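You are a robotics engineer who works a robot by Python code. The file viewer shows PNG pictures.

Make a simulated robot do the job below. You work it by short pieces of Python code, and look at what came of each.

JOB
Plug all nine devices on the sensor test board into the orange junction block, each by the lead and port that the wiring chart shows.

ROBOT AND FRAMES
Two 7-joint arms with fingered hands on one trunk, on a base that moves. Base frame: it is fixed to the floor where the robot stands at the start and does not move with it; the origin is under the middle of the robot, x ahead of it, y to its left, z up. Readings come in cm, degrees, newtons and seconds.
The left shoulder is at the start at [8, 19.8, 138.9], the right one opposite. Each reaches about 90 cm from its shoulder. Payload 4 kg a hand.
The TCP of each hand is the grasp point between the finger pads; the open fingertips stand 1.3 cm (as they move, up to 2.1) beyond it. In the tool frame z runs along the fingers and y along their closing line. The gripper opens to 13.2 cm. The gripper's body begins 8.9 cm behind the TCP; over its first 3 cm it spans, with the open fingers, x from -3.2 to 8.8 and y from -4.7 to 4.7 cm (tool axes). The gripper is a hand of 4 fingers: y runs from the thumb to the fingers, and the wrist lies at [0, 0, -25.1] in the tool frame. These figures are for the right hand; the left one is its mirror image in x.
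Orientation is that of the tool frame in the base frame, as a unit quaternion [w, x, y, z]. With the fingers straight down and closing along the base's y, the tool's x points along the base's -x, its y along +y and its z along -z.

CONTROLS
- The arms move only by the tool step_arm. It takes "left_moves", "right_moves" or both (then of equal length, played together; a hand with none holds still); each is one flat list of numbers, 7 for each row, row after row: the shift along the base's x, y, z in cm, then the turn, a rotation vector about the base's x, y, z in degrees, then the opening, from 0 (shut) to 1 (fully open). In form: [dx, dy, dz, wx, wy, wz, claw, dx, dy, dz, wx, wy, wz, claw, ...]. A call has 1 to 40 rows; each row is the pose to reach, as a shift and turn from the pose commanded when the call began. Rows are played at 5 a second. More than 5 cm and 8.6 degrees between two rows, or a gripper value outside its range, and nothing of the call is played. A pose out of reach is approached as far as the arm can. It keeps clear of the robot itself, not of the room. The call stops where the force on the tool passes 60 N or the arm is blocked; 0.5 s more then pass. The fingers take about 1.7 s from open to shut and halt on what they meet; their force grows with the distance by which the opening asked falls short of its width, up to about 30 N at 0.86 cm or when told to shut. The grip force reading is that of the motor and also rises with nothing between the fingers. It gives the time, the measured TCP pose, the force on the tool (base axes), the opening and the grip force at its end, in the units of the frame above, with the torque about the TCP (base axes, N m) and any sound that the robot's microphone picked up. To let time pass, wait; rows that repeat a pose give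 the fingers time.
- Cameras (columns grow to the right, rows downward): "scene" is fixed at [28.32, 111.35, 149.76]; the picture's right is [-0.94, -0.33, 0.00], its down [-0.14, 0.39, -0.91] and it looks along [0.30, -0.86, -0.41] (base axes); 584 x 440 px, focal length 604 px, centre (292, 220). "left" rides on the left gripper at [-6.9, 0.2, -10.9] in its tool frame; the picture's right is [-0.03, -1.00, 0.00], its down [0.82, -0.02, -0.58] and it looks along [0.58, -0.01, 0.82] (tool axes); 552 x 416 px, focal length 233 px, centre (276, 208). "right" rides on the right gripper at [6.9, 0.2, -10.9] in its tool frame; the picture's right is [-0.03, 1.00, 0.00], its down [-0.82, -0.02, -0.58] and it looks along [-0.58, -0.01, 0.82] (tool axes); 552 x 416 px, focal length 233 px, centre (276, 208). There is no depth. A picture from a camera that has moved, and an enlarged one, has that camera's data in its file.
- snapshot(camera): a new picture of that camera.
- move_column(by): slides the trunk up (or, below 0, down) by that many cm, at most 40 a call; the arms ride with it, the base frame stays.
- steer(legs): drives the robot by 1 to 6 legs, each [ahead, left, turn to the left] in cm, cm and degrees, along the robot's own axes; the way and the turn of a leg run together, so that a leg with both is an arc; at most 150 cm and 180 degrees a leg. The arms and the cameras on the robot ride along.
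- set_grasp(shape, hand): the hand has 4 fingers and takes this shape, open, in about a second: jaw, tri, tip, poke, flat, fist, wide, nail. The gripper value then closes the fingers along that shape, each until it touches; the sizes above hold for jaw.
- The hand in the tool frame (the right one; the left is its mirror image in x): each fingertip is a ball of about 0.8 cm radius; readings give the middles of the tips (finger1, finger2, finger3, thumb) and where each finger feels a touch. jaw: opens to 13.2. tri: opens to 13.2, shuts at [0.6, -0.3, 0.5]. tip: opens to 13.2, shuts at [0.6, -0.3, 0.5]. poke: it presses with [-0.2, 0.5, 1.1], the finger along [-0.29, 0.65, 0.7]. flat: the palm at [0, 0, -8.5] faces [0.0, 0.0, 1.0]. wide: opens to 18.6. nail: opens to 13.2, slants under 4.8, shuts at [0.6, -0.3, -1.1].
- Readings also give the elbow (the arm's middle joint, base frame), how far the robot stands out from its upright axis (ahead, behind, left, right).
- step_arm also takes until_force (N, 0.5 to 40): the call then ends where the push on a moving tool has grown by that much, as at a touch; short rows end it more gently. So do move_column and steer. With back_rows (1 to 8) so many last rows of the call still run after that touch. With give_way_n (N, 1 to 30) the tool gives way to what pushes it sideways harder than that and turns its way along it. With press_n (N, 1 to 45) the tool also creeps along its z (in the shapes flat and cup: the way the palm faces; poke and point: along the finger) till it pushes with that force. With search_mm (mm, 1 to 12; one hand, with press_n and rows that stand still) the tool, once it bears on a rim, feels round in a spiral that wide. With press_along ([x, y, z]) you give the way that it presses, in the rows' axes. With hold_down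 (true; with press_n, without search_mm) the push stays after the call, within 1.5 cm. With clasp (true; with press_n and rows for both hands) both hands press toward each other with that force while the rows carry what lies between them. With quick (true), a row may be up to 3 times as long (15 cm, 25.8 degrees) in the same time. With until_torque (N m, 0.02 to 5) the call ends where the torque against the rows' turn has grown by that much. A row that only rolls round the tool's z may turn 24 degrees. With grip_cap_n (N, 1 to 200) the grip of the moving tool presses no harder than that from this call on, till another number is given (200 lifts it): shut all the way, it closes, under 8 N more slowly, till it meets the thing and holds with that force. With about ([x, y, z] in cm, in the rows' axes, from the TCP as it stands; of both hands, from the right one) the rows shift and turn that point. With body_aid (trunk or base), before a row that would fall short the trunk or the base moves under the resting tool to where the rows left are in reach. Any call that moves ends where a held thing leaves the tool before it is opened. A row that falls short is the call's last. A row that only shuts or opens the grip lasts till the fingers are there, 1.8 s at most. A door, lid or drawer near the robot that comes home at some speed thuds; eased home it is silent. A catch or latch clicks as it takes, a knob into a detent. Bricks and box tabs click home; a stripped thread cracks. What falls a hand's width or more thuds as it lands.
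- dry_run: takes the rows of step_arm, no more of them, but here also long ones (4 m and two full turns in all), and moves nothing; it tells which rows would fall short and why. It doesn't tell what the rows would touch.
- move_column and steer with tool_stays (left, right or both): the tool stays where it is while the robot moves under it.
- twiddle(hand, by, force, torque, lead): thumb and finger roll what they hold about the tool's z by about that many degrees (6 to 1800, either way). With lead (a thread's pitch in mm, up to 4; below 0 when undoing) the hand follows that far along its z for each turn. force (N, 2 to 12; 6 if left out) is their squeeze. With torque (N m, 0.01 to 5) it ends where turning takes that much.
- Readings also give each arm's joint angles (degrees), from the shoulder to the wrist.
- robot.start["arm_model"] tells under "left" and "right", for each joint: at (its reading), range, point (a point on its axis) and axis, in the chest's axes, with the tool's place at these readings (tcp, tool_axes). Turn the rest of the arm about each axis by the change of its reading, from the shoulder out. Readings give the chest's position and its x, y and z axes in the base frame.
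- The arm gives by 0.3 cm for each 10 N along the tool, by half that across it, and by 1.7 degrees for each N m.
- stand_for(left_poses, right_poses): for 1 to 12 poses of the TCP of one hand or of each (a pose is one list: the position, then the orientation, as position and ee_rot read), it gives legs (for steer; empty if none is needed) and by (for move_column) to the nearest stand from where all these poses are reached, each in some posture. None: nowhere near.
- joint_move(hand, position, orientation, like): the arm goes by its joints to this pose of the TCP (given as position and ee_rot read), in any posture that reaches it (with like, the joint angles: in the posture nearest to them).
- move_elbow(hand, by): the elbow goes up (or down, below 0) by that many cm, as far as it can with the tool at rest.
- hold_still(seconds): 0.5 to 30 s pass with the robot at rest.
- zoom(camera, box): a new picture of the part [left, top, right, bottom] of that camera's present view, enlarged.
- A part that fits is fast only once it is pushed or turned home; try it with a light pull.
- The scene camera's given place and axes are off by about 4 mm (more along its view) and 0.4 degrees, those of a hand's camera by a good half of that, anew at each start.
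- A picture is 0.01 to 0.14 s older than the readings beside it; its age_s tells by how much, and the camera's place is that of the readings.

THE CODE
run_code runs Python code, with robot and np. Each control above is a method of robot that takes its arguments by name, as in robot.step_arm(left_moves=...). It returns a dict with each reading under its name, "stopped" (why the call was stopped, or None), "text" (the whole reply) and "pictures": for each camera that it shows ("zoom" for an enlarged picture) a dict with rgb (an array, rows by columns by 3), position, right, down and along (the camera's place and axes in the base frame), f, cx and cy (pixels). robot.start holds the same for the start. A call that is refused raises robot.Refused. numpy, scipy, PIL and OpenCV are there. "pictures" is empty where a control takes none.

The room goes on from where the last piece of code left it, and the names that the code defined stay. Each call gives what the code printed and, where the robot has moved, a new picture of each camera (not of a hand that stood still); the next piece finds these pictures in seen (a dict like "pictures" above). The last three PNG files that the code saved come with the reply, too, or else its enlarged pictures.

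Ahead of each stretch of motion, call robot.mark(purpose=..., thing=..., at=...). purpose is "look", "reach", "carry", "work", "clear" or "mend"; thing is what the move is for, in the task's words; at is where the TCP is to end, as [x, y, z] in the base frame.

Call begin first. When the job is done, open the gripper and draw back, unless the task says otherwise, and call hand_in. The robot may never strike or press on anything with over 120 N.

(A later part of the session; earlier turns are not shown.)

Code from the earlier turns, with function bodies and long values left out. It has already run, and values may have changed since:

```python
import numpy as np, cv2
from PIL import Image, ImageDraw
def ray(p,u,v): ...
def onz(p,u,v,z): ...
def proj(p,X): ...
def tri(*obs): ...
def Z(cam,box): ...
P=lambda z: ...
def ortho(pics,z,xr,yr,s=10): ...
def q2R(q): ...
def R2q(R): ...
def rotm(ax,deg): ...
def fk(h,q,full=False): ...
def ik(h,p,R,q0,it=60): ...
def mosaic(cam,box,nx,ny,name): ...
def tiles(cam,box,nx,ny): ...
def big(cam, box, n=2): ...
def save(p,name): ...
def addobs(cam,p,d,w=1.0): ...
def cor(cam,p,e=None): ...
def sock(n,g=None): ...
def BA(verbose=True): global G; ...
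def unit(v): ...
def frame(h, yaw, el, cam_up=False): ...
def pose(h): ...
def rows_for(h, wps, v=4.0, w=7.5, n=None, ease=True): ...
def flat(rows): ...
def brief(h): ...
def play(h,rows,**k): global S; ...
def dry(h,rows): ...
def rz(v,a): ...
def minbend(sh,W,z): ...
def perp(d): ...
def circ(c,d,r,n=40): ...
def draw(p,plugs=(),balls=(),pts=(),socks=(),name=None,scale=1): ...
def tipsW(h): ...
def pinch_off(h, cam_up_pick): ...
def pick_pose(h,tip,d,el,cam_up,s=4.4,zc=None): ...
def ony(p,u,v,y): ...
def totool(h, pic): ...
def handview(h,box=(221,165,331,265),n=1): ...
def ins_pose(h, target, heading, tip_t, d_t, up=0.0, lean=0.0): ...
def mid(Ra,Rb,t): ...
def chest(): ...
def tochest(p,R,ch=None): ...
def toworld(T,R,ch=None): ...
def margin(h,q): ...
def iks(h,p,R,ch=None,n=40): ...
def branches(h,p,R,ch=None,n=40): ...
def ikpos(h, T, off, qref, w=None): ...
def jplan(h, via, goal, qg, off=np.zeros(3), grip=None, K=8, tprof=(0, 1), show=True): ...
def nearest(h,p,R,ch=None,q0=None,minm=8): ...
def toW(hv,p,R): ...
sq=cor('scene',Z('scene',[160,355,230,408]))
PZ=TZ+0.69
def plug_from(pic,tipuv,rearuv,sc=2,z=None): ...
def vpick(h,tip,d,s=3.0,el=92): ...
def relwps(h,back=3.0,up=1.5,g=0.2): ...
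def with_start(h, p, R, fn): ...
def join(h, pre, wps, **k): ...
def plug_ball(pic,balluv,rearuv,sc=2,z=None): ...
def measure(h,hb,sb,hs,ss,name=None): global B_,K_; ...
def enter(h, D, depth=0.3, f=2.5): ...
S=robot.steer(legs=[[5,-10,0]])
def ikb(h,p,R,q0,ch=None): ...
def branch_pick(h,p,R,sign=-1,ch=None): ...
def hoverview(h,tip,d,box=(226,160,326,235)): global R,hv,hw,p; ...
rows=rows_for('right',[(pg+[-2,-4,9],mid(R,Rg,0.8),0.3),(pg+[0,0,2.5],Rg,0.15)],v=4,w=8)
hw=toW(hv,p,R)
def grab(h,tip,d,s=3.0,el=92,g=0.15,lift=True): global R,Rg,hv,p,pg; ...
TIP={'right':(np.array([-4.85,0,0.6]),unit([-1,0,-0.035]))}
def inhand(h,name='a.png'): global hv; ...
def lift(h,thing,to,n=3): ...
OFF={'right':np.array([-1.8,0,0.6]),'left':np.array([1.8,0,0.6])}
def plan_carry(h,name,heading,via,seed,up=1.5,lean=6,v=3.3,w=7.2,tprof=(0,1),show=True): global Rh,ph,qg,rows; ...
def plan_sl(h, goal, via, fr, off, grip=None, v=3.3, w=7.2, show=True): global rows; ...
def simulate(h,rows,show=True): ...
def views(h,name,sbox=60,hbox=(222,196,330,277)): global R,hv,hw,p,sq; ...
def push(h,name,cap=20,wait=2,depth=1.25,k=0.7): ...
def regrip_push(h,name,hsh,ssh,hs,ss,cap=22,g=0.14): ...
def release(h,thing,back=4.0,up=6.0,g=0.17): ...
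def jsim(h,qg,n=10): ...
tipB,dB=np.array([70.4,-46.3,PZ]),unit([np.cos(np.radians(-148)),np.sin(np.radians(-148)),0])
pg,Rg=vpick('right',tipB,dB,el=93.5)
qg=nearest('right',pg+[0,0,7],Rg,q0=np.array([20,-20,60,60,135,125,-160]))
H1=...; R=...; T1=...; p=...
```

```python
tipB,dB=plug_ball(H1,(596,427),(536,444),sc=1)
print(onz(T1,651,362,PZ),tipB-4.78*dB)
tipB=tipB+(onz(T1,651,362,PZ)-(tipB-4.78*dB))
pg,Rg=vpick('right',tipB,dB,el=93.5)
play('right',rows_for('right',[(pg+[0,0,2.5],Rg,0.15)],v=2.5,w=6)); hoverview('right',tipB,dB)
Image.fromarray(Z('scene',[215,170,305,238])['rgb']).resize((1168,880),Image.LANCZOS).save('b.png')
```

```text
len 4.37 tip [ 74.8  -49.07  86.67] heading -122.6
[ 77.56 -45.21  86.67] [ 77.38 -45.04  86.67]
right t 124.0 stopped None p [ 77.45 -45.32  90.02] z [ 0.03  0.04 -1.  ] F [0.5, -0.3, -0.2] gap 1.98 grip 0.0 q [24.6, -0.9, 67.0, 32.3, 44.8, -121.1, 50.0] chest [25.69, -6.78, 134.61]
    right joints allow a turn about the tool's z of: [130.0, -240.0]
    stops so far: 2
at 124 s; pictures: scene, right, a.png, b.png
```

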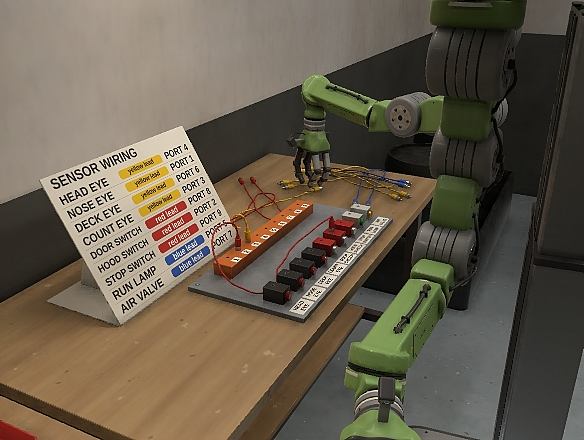

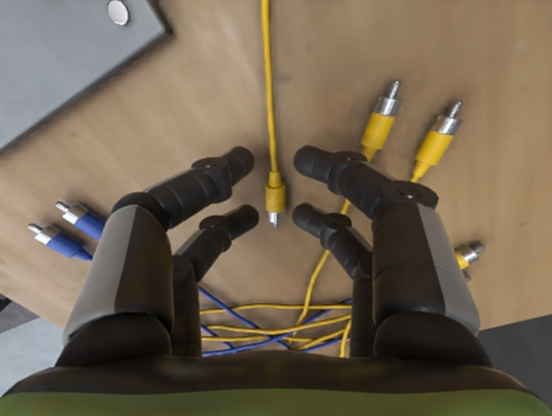

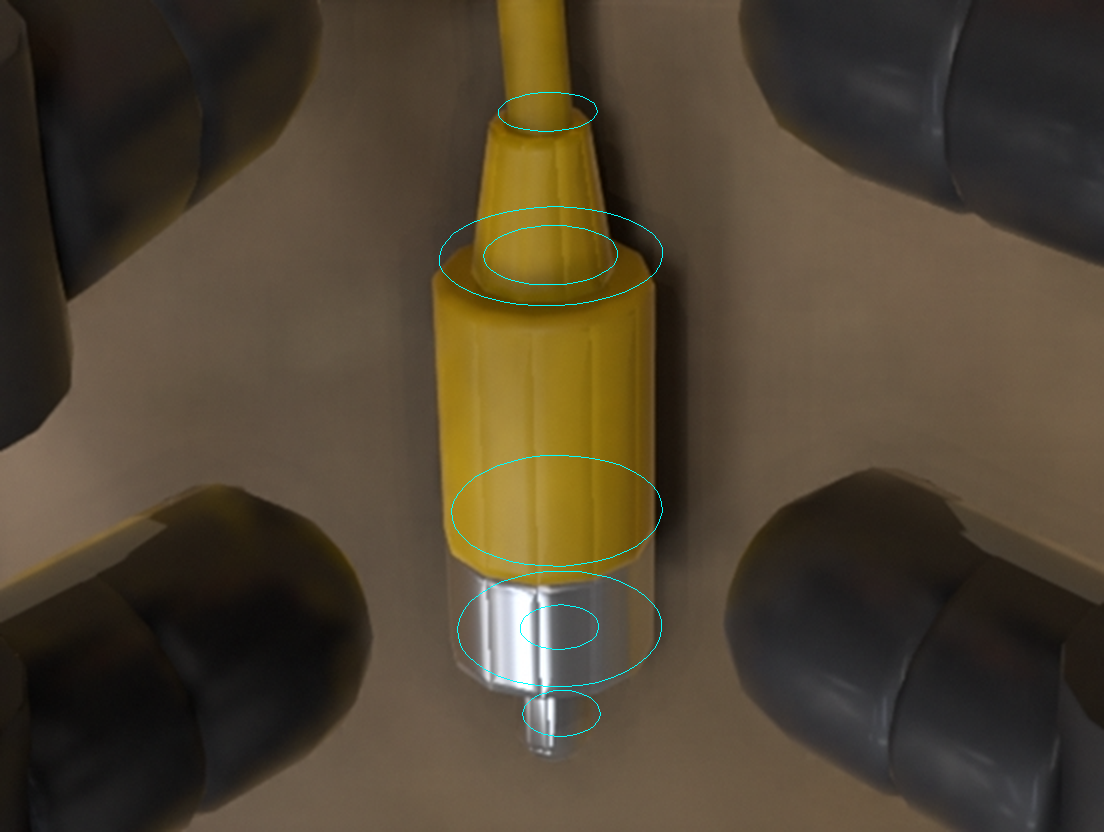

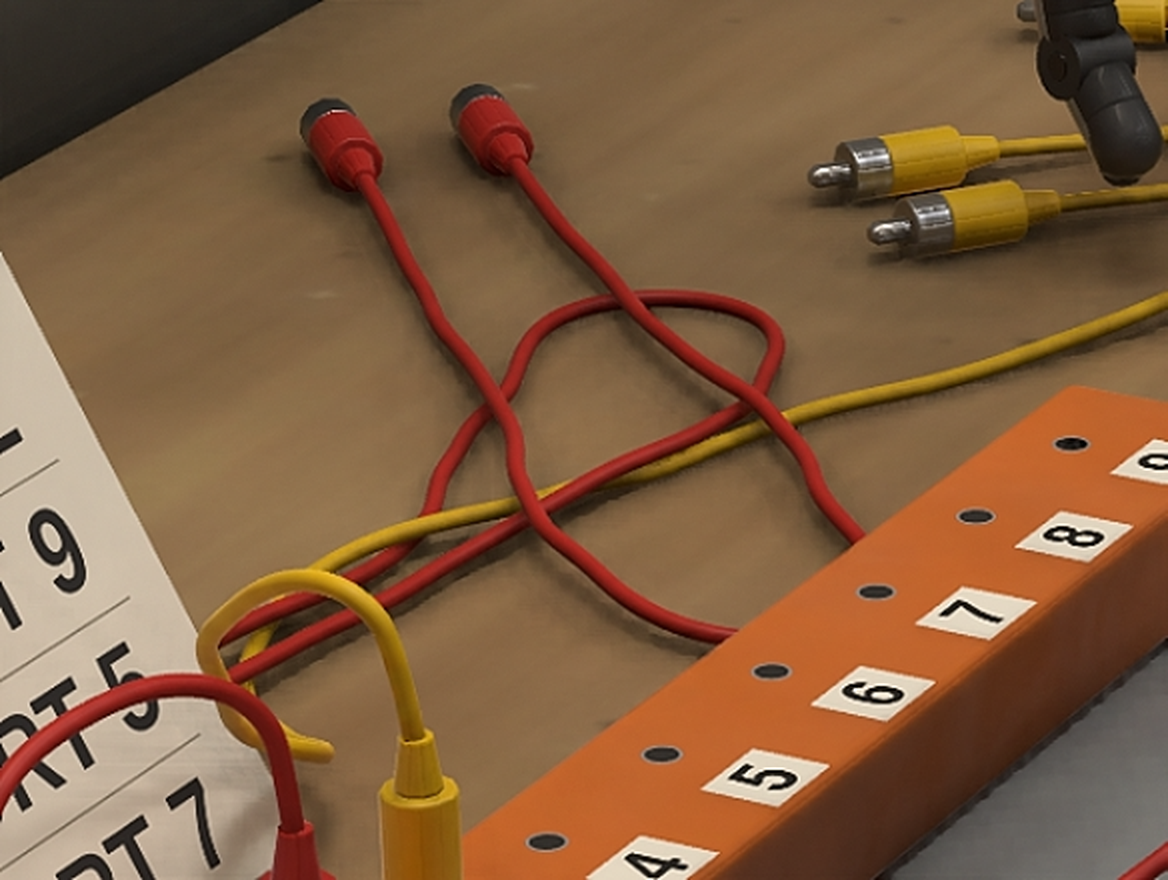

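```python
tipB,dB=plug_ball(hw,(553,728),(541,122))
if grab('right',tipB,dB,el=93.5): lift('right','yellow lead, second plug to COUNT EYE','COUNT')
else: inhand('right')
```

```text
len 4.84 tip [ 74.87 -49.28  86.67] heading -122.9
right t 125.0 stopped None p [ 77.58 -45.23  87.49] z [ 0.03  0.06 -1.  ] F [-1.2, 0.2, 0.2] gap 1.98 grip 0.1 q [24.9, 0.2, 63.2, 32.2, 43.1, -116.9, 47.3] chest [25.71, -6.8, 134.61]
    right joints allow a turn about the tool's z of: [130.0, -230.0]
    stops so far: 2
right t 127.8 stopped None p [ 77.49 -45.04  87.51] z [ 0.04  0.06 -1.  ] F [0.4, -1.5, 3.8] gap 0.01 grip 7.0 q [24.8, -0.1, 63.0, 32.5, 42.7, -116.4, 47.1] chest [25.67, -6.77, 134.62]
    right_touch: [-, [-1.97, 0.77, 0.8], [-1.97, -0.71, 0.6], -]
    right joints allow a turn about the tool's z of: [130.0, -230.0]
    stops so far: 2
at [ 0.03  0.24 -0.01]
right t 128.6 stopped None p [ 77.52 -45.05  87.47] z [ 0.04  0.05 -1.  ] F [0.7, -2.3, 12.2] gap 0.01 grip 6.7 q [24.6, 0.3, 62.5, 32.4, 42.2, -115.9, 46.9] chest [25.79, -6.89, 134.51]
    right_touch: [-, [-1.96, 0.82, 0.9], [-2.1, -0.91, 0.95], -]
    right joints allow a turn about the tool's z of: [130.0, -230.0]
    stops so far: 2
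at [ 0.06  0.23 -0.05] [[1.81, 0.7, 0.72], [-1.78, 1.06, 0.39], [-1.82, -1.35, 0.37], [1.87, -0.2, 0.65]]
right t 129.7 stopped None p [ 77.41 -45.06  89.36] z [ 0.03  0.06 -1.  ] F [0.6, 0.4, -0.5] gap 0.01 grip 7.0 q [24.8, -1.1, 66.7, 32.0, 44.7, -119.8, 49.2] chest [25.66, -6.87, 134.59]
    right_touch: [-, [-1.93, 0.64, 0.57], [-1.93, -0.68, 0.63], -]
    right joints allow a turn about the tool's z of: [130.0, -240.0]
    stops so far: 2
at 130 s; pictures: scene, right, a.png
```

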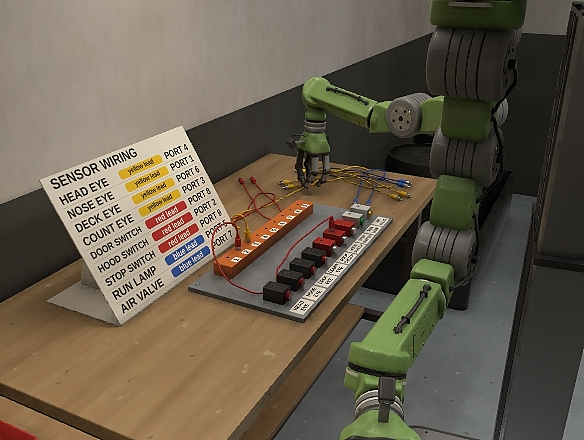

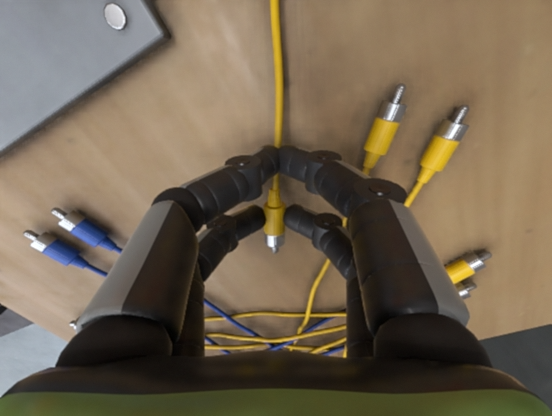

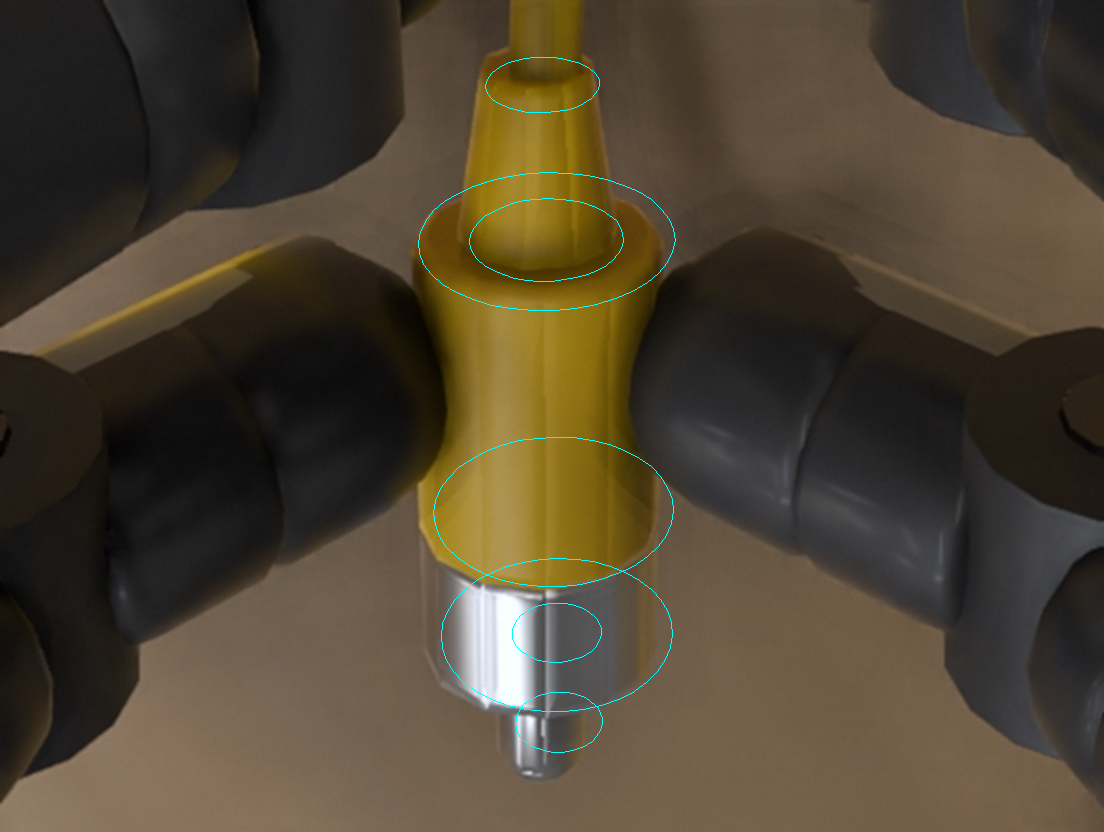

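```python
TIP['right']=(np.array([-4.85,-0.08,0.55]),unit([-1,0,-0.06]))
def ch_at(x,y,z=None): return np.array([x,y,z or S['chest position'][2]]),np.eye(3)
for base in((11,4),(9,8),(12,-7)):
    for hd in (40,20,-7):
        ph,Rh=ins_pose('right',sock('COUNT'),hd,*TIP['right'],up=1.5,lean=6)
        print(base,hd,[np.round(q).astype(int).tolist() for q in branches('right',ph,Rh,ch_at(*base),25)])
```

```text
(11, 4) 40 [[6, -26, 22, 91, 103, -53, 13], [6, -42, 56, 66, -98, 54, 154]]
(11, 4) 20 [[-14, -30, 17, 100, 94, -7, -1], [-14, -47, 50, 77, -43, 11, 127], [-14, -17, -10, 115, -108, 7, -166]]
(11, 4) -7 [[-41, -23, 17, 94, 77, 56, -15], [-41, -48, 70, 52, -85, -57, -147]]
(9, 8) 40 [[13, -19, 17, 91, 104, -63, 18], [13, -43, 71, 47, -99, 63, 146]]
(9, 8) 20 [[-3, -30, 22, 95, 97, -20, 2], [-3, -43, 46, 78, -78, 21, 155]]
(9, 8) -7 [[-31, -26, 22, 92, 80, 44, -11], [-31, -45, 60, 64, -89, -45, -153]]
(12, -7) 40 [[-19, -24, 19, 93, 93, -24, 8], [-19, -47, 68, 55, -69, 27, 142]]
(12, -7) 20 [[-39, -23, 17, 95, 88, 22, -9], [-39, -46, 64, 59, -111, -25, -144]]
(12, -7) -7 [[-57, -20, 41, 63, 69, 75, -15], [-56, -30, 72, 32, -74, -75, -142]]
at 130 s; pictures: none, as the robot has not moved
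```

```python
ph,Rh=ins_pose('right',sock('COUNT'),38,*TIP['right'],up=1.5,lean=6)
p,R=pose('right'); Rm=mid(R,Rh,0.3); goal=(np.array([81,-36,97.5])-Rm@OFF['right'],Rm)
if plan_sl('right',goal,[[77.5,-44.5,93]],[0.08],OFF['right'],v=2.5,w=6):
    play('right',rows)
    S=robot.steer(legs=[[-14.5,11,0]]); brief('right')
    save(big('scene',[200,150,400,300],2),'a.png')
    plan_sl('right',(ph,Rh),[[68,-16,98.5],[67,-7,98]],[0.4,0.8],OFF['right'],v=3,w=6.5)
```

```text
3 [ 78.5  -42.93  93.93] wrist [ 76.87 -45.18 118.88] elb [ 48.76 -33.11 116.07] [  23   -1   73   30   50 -125   55] 
6 [ 80.65 -37.76  97.94] wrist [ 74.17 -44.84 121.12] elb [ 46.5  -32.4  116.26] [  24   -9   81   34   63 -121   58] 
8 [ 81.74 -34.94  98.89] wrist [ 73.36 -43.76 120.85] elb [ 45.55 -31.76 115.75] [  23  -13   82   37   66 -117   58] 
8 rows: every row is in reach
right fingertips at the last pose, as now bent (base frame): [[83.7, -33.9, 99.3], [82.1, -36.8, 97.7], [80.1, -35.3, 97.6], [83.0, -33.3, 99.4]]
right t 131.8 stopped None p [ 82.   -34.89  98.9 ] z [ 0.33  0.35 -0.88] F [-0.4, 0.2, -0.4] gap 0.01 grip 7.2 q [23.0, -13.5, 83.8, 35.8, 65.8, -116.4, 58.4] chest [25.66, -6.88, 134.59]
    right_touch: [-, [-1.94, 0.62, 0.59], [-1.85, -0.77, 0.64], -]
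    right joints allow a turn about the tool's z of: [120.0, -260.0]
    stops so far: 2
right t 134.0 stopped None p [ 67.55 -24.22  98.96] z [ 0.34  0.35 -0.88] F [0.3, -0.8, 0.1] gap 0.01 grip 7.1 q [23.1, -13.9, 83.9, 36.3, 65.6, -116.0, 58.1] chest [11.37, 4.06, 134.55]
    right_touch: [-, [-1.87, 0.61, 0.58], [-1.88, -0.86, 0.62], -]
    stops so far: 2
3 [ 68.24 -19.31  99.98] wrist [ 56.2  -31.01 118.64] elb [ 28.11 -19.39 114.17] [  22  -23   84   44   71 -105   55] 
6 [ 68.17 -12.78 100.25] wrist [ 52.07 -27.3  112.88] elb [ 23.12 -17.07 111.35] [ 19 -36  80  56  78 -85  44] 
8 [ 67.28  -8.52 100.02] wrist [ 49.16 -23.98 107.93] elb [ 19.58 -15.78 109.64] [ 15 -42  73  62  85 -70  33]  FOLD
9 [66.64 -6.44 99.77] wrist [ 47.8  -22.07 105.35] elb [ 17.98 -15.39 108.84] [ 12 -44  69  65  91 -63  25]  FOLD
10 [65.4  -4.41 98.67] wrist [ 46.07 -20.03 102.23] elb [ 16.25 -15.18 107.96] [  9 -45  64  67  98 -56  16]  FOLD
11 [64.06 -2.81 97.32] wrist [ 44.43 -18.33  99.26] elb [ 14.86 -15.19 107.11] [  6 -44  58  68 106 -52   6]  FOLD
12 [63.35 -2.02 96.59] wrist [ 43.59 -17.46  97.72] elb [ 14.24 -15.28 106.65] [  4 -44  55  69 110 -50   1]  FOLD
12 rows: every row is in reach
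right fingertips at the last pose, as now bent (base frame): [[64.3, -2.2, 98.3], [64.4, -2.8, 94.7], [62.9, -0.8, 94.7], [63.7, -1.6, 98.4]]
at 135 s; pictures: scene, right, left, a.png
```

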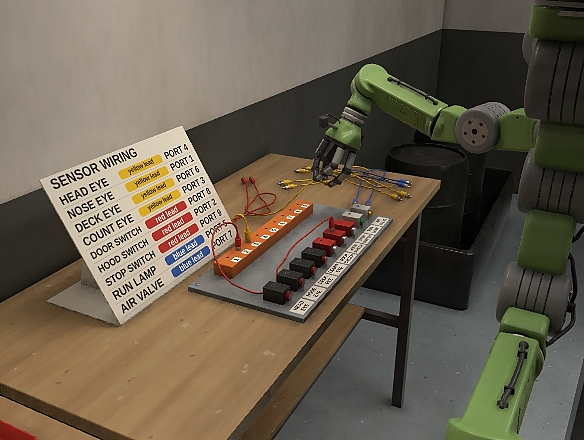

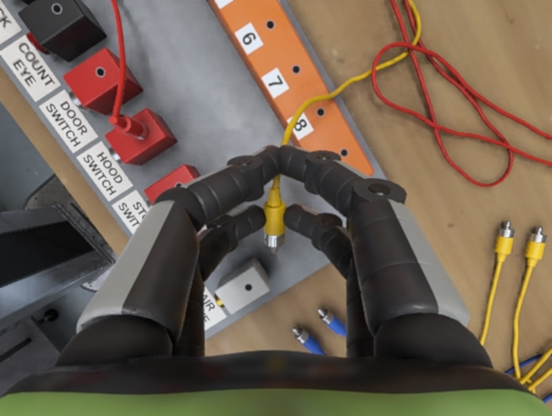

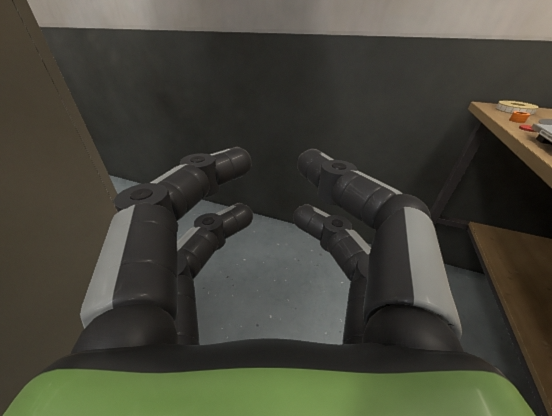

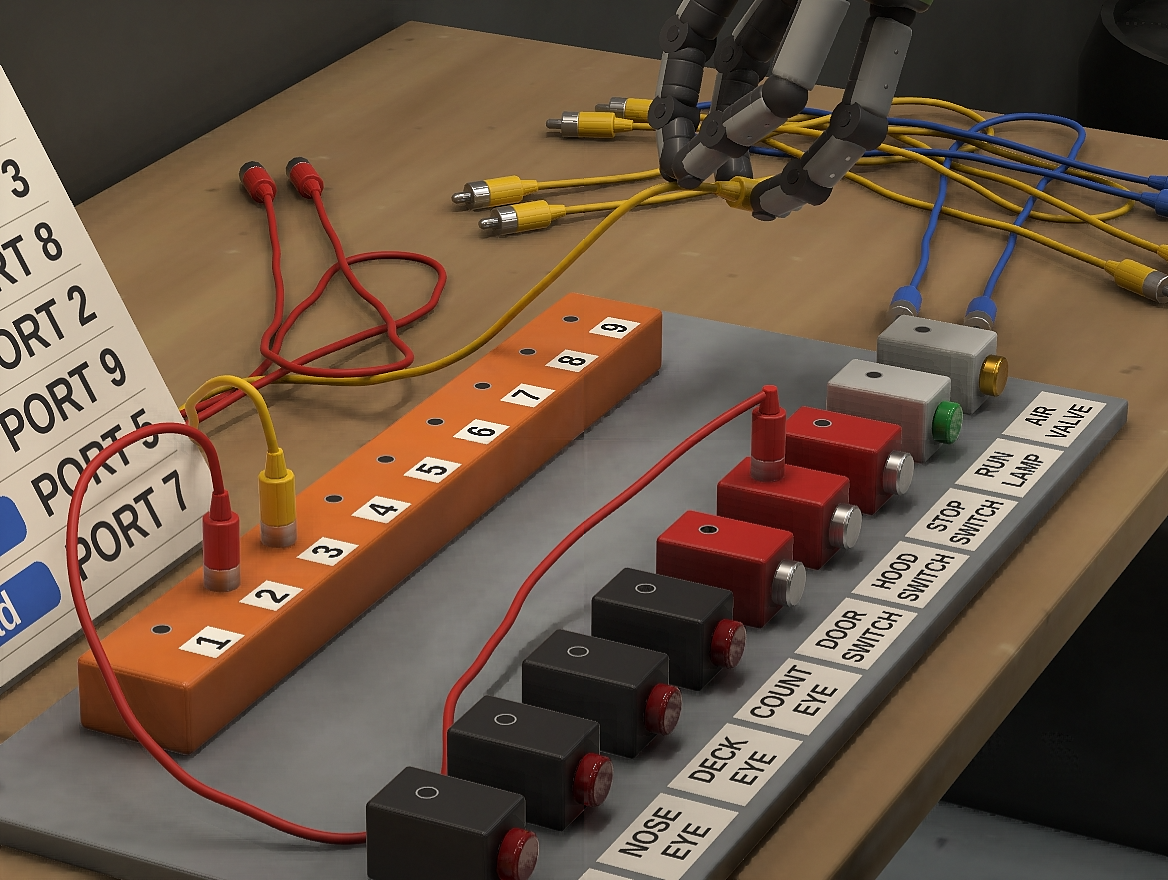

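```python
p,R=pose('right'); T1=toW(totool('right',big('right',[330,0,552,200],2)),p,R); save(T1,'a.png')
ortho([toW(totool('right',big('right',[200,0,552,265],2)),p,R)],86.4,(66,102),(-48,-6),24).save('b.png')
Image.fromarray(Z('scene',[215,195,285,248])['rgb']).resize((1168,880),Image.LANCZOS).save('c.png')
```

```text
at 135 s; pictures: a.png, b.png, c.png
```

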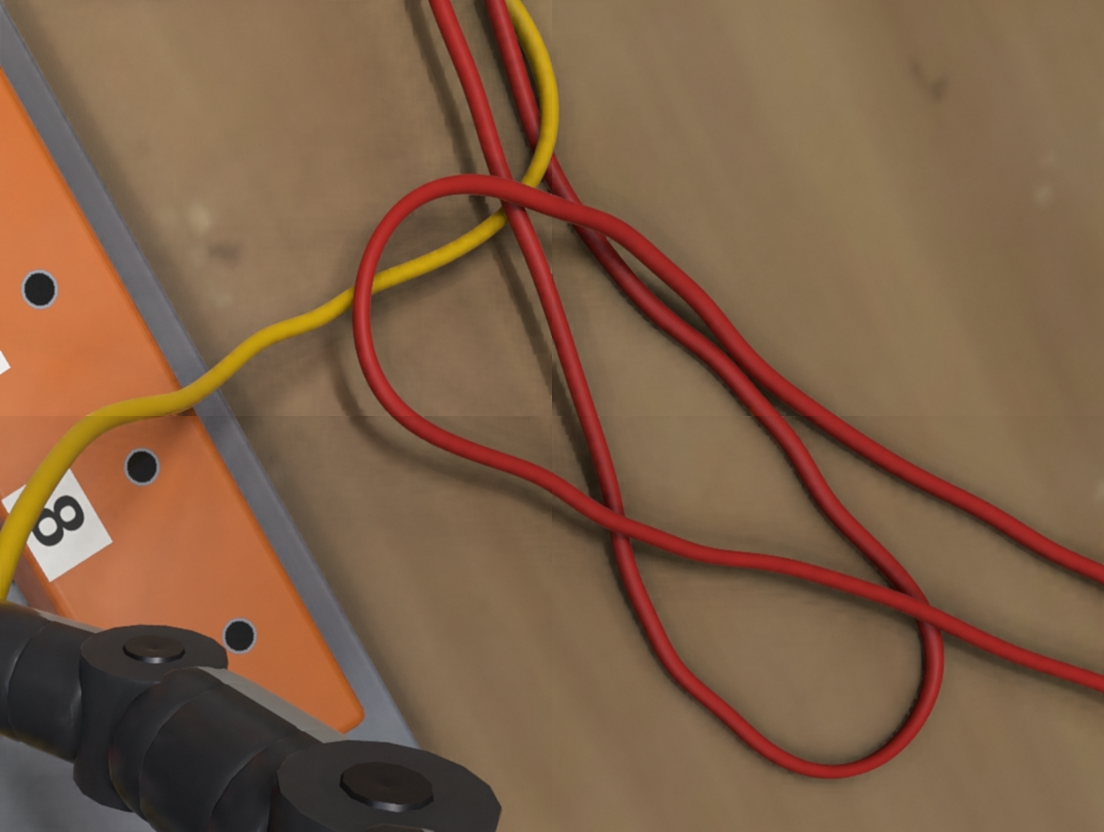

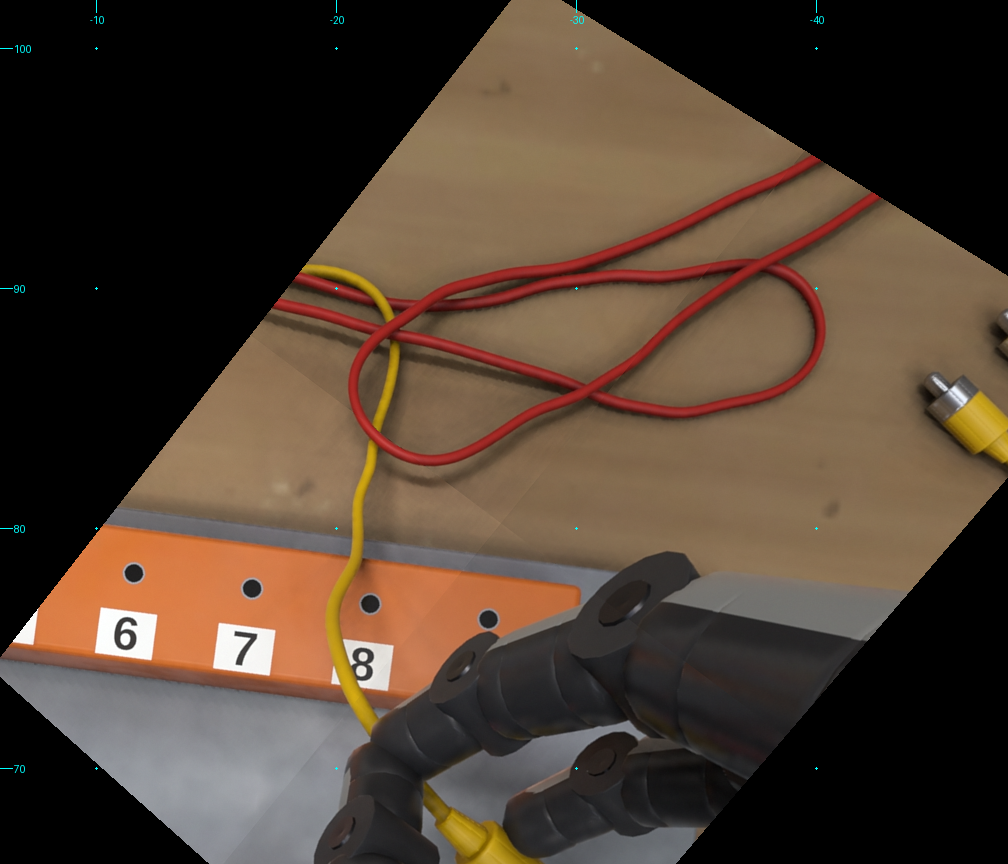

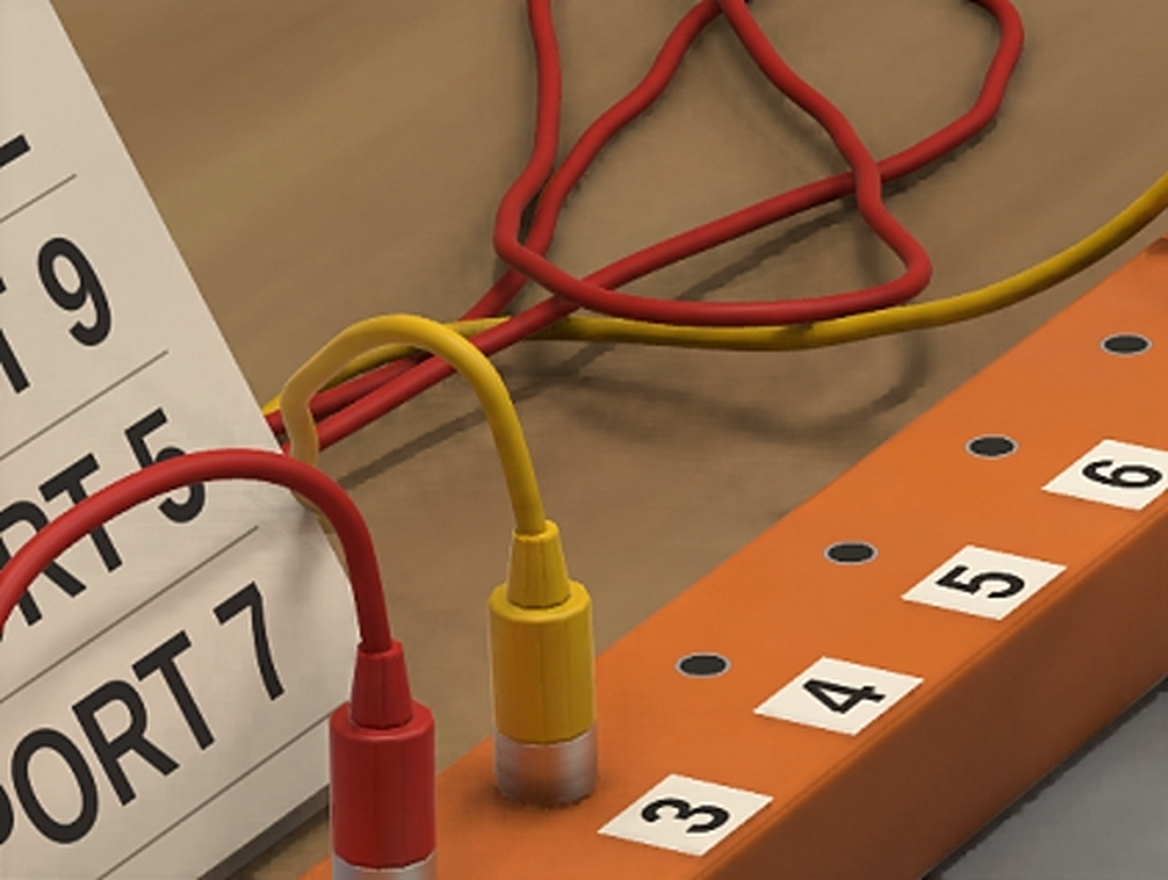

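```python
play('right',rows); views('right','COUNT')
save(big('scene',[200,150,400,300],2),'c.png')
```

```text
right t 137.2 stopped stopped in row 9 (right hand): the arm was blocked (hand on something outside); the commanded pose is now the measured one p [ 67.79 -11.26 100.04] z [ 0.67  0.59 -0.44] F [0.7, -0.4, -0.3] gap 0.01 grip 6.9 q [17.9, -39.7, 78.1, 59.2, 80.0, -79.0, 40.6] chest [11.63, 3.88, 134.5]
    right_touch: [-, [-1.95, 0.61, 0.67], [-1.86, -0.69, 0.62], -]
    right joints allow a turn about the tool's z of: [20.0, -230.0]
    stops so far: 3
    stopped in row 9 (right hand): the arm was blocked (hand on something outside); the commanded pose is now the measured one
at 138 s; pictures: scene, right, a.png, b.png, c.png
```

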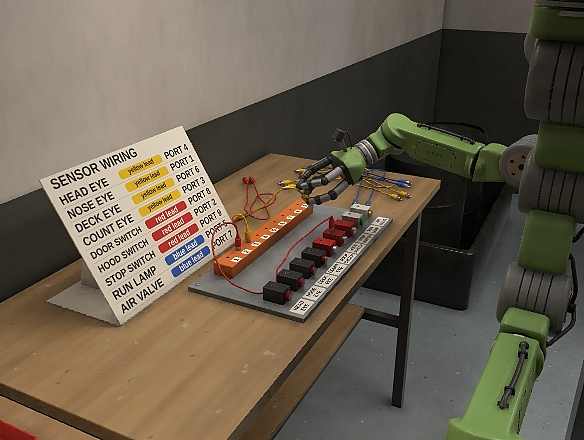

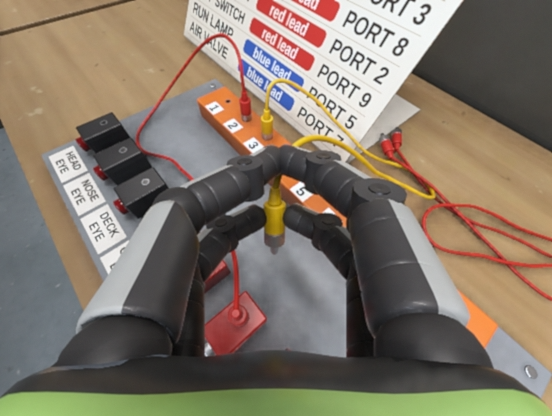

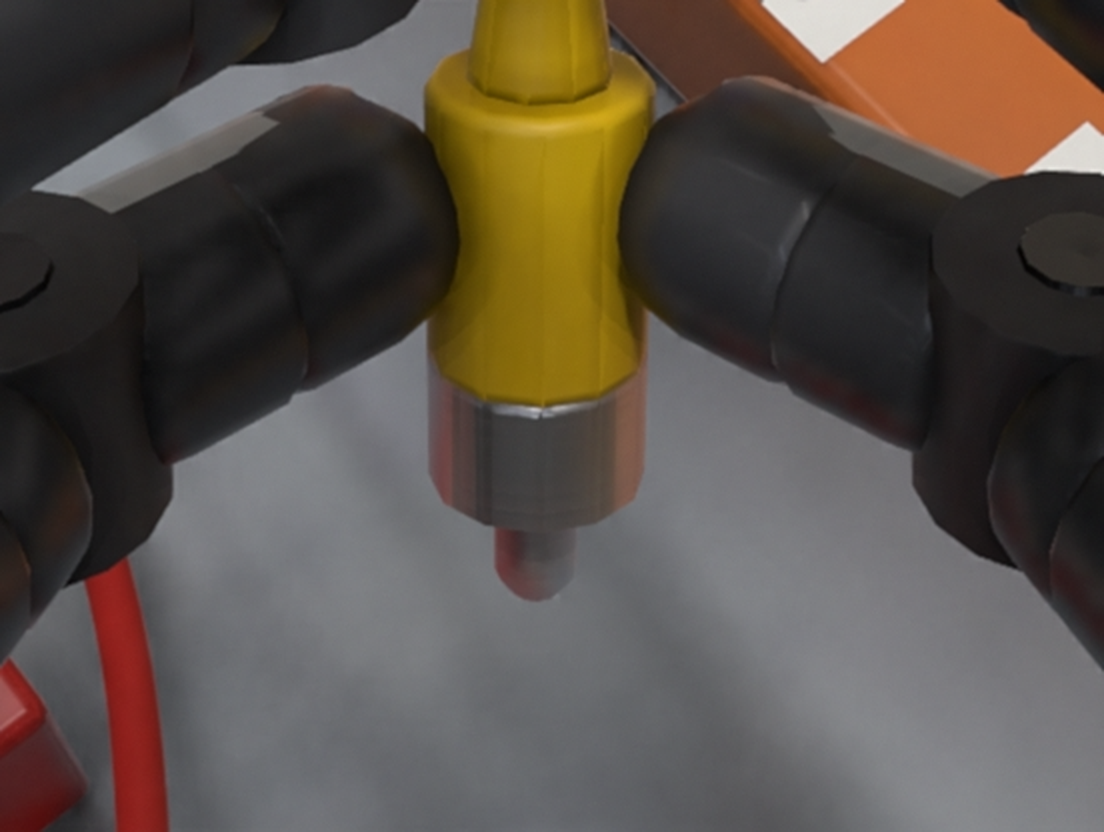

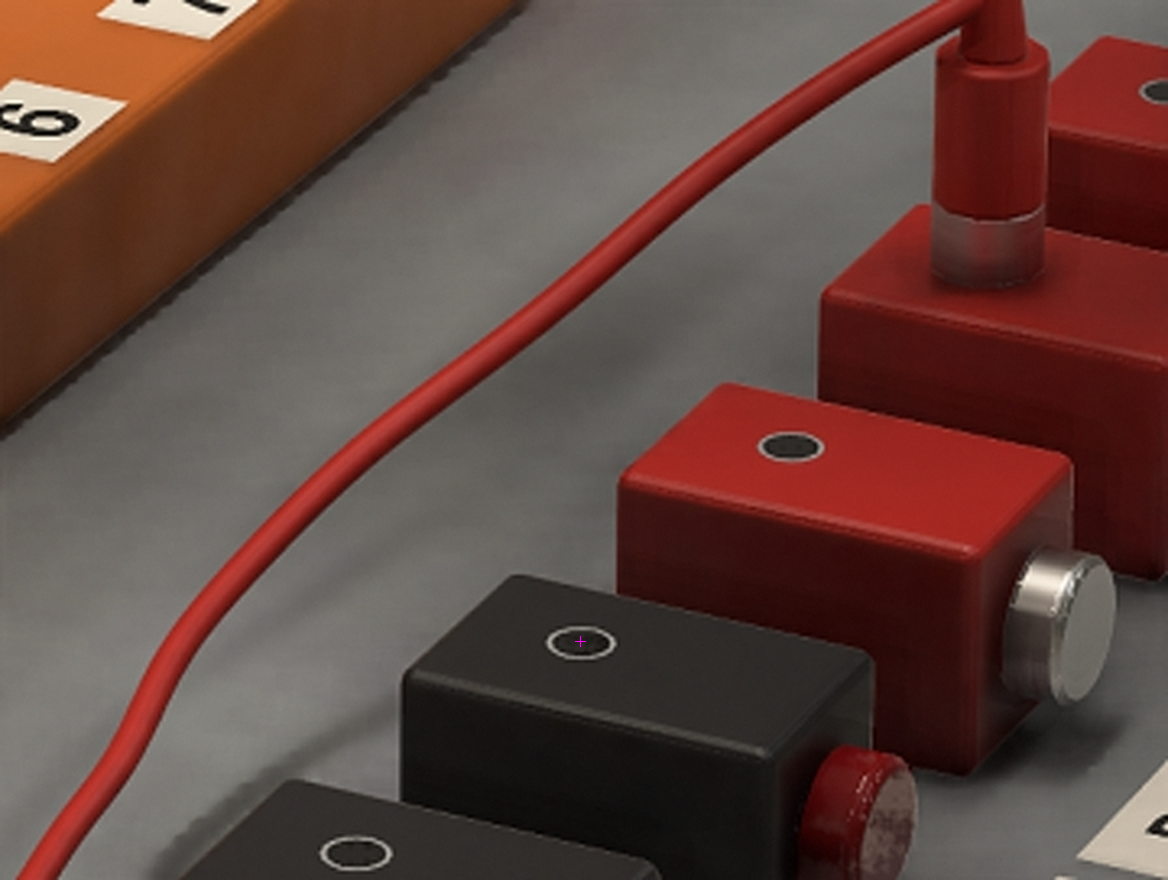

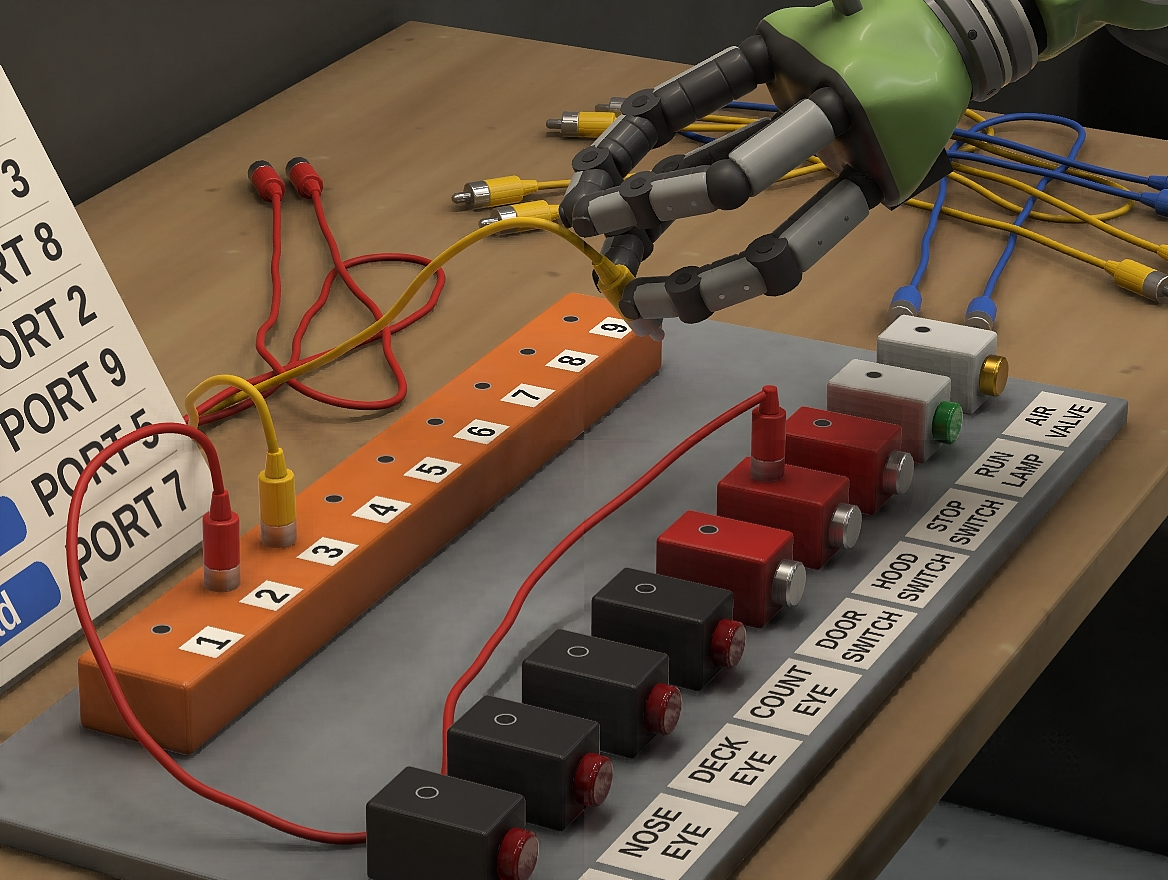

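```python
sc=cor('scene',big('scene',(0,100,420,420),2)); save(sc,'a.png')
hr=big('right',(0,0,552,416),2); save(hr,'b.png')
save(robot.snapshot(camera='scene')['pictures']['scene'],'c.png')
```

```text
at 138 s; pictures: a.png, b.png, c.png
```

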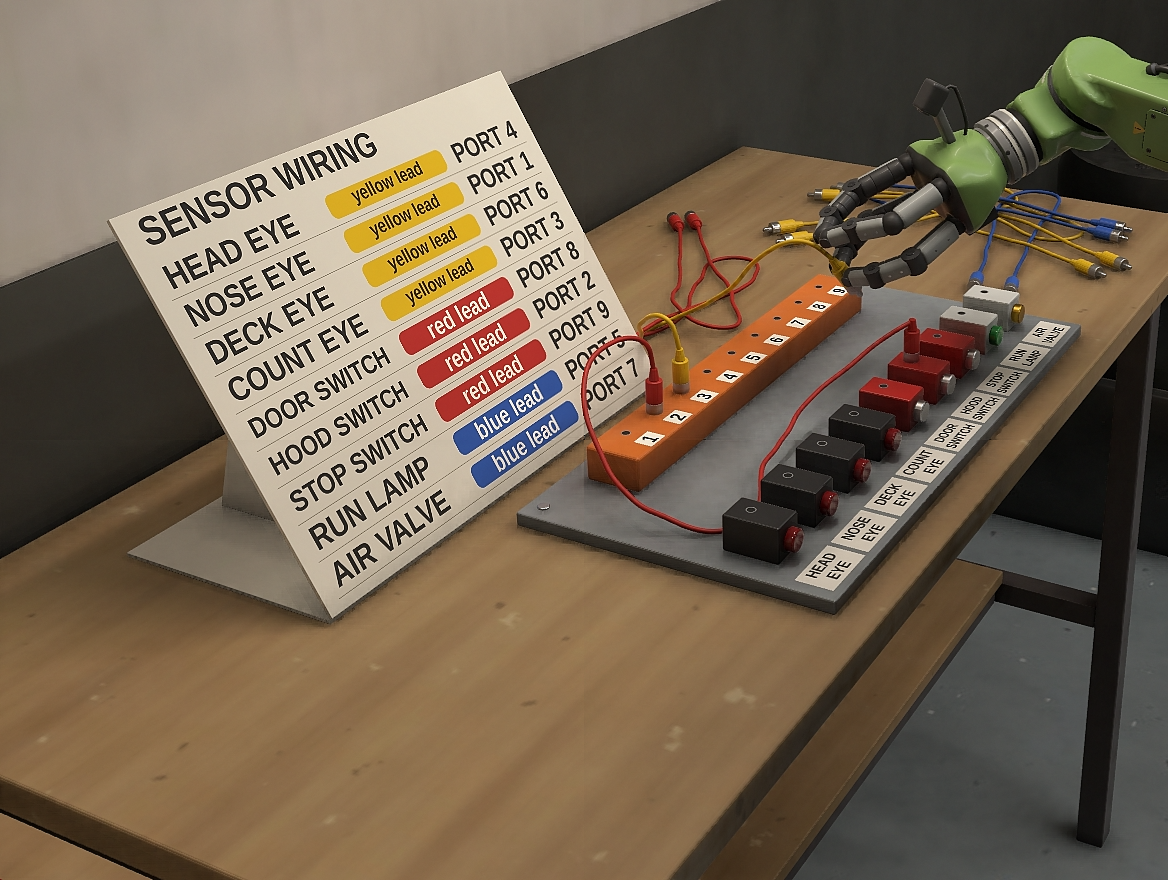

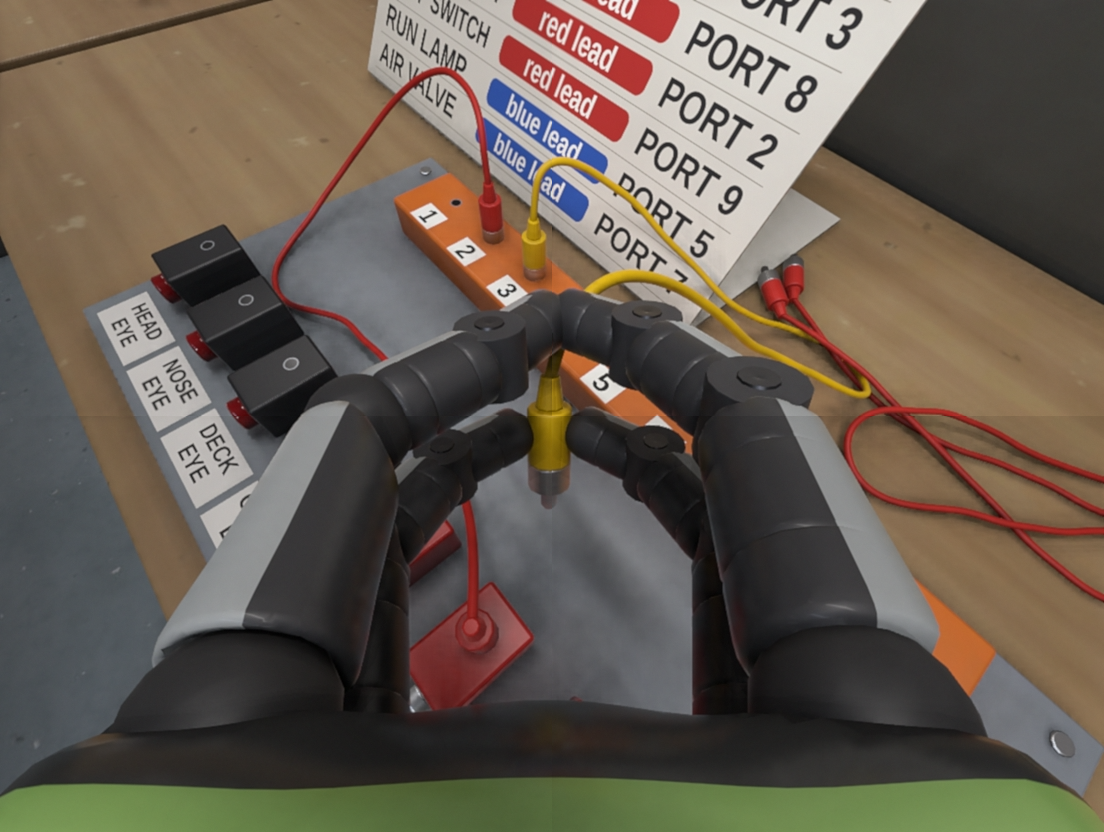

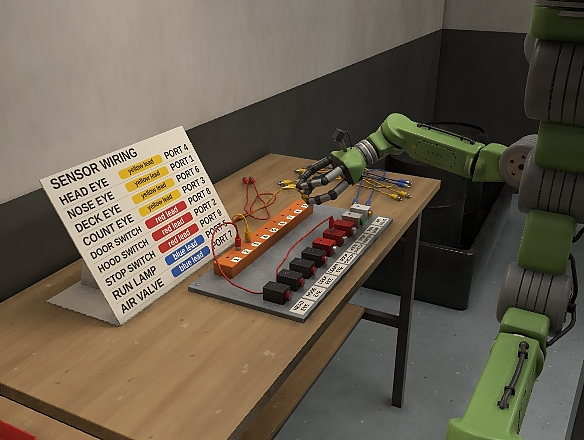

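```python
h='right'
ph,Rh=ins_pose(h,sock('COUNT'),38,*TIP[h],up=1.5,lean=6); print(ph)
robot.mark(purpose='carry',thing='yellow lead to COUNT EYE',at=list(map(float,ph)))
S=robot.steer(legs=[[-8,4,0]],tool_stays='right'); brief(h)
plan_sl(h,(ph,Rh),[[65.6,-5.5,97.2]],[0.55],OFF[h],v=2.5,w=5.5)
```

```text
[63.35 -2.02 96.59]
right t 139.9 stopped None p [ 67.84 -11.   100.01] z [ 0.67  0.59 -0.44] F [-0.4, -0.6, 0.6] gap 0.01 grip 7.2 q [19.8, -15.0, 69.1, 42.0, 81.4, -80.2, 38.8] chest [3.47, 8.16, 134.57]
    right_touch: [-, [-1.88, 0.53, 0.68], [-1.9, -0.61, 0.57], -]
    stops so far: 3
3 [65.66 -6.01 99.22] wrist [ 46.99 -21.6  105.43] elb [ 17.57 -13.35 108.9 ] [ 15 -24  65  50  91 -67  26] 
6 [63.35 -2.02 96.59] wrist [ 43.59 -17.46  97.72] elb [ 14.51 -12.16 106.2 ] [ 10 -26  53  54 110 -57   5] 
6 rows: every row is in reach
right fingertips at the last pose, as now bent (base frame): [[64.3, -2.3, 98.5], [64.4, -2.9, 94.9], [62.9, -0.9, 94.9], [63.7, -1.7, 98.6]]
at 140 s; pictures: scene, left
```

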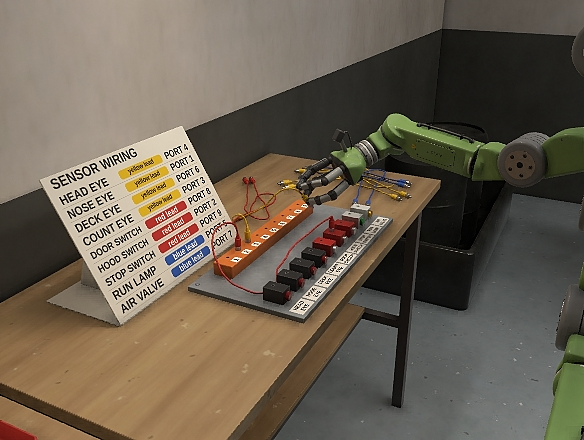

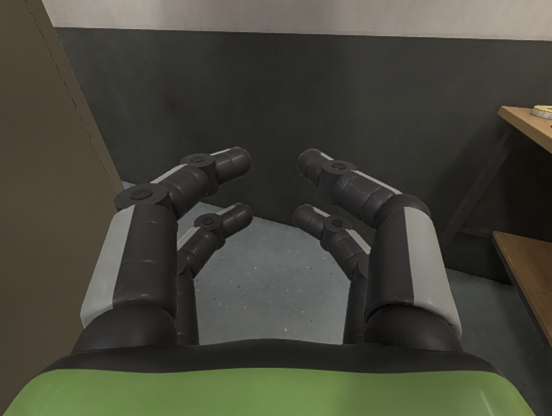

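```python
play(h,rows); views(h,'COUNT')
```

```text
right t 142.1 stopped None p [63.32 -2.06 96.63] z [ 0.79  0.61 -0.04] F [0.1, -0.4, -1.0] gap 0.01 grip 6.6 q [10.0, -26.7, 53.0, 54.8, 109.6, -56.6, 5.2] chest [3.43, 8.1, 134.49]
    right_touch: [-, [-1.92, 0.59, 0.49], [-1.89, -0.76, 0.6], -]
    right joints allow a turn about the tool's z of: [190.0, -190.0]
    stops so far: 3
at 143 s; pictures: scene, right, a.png, b.png
```

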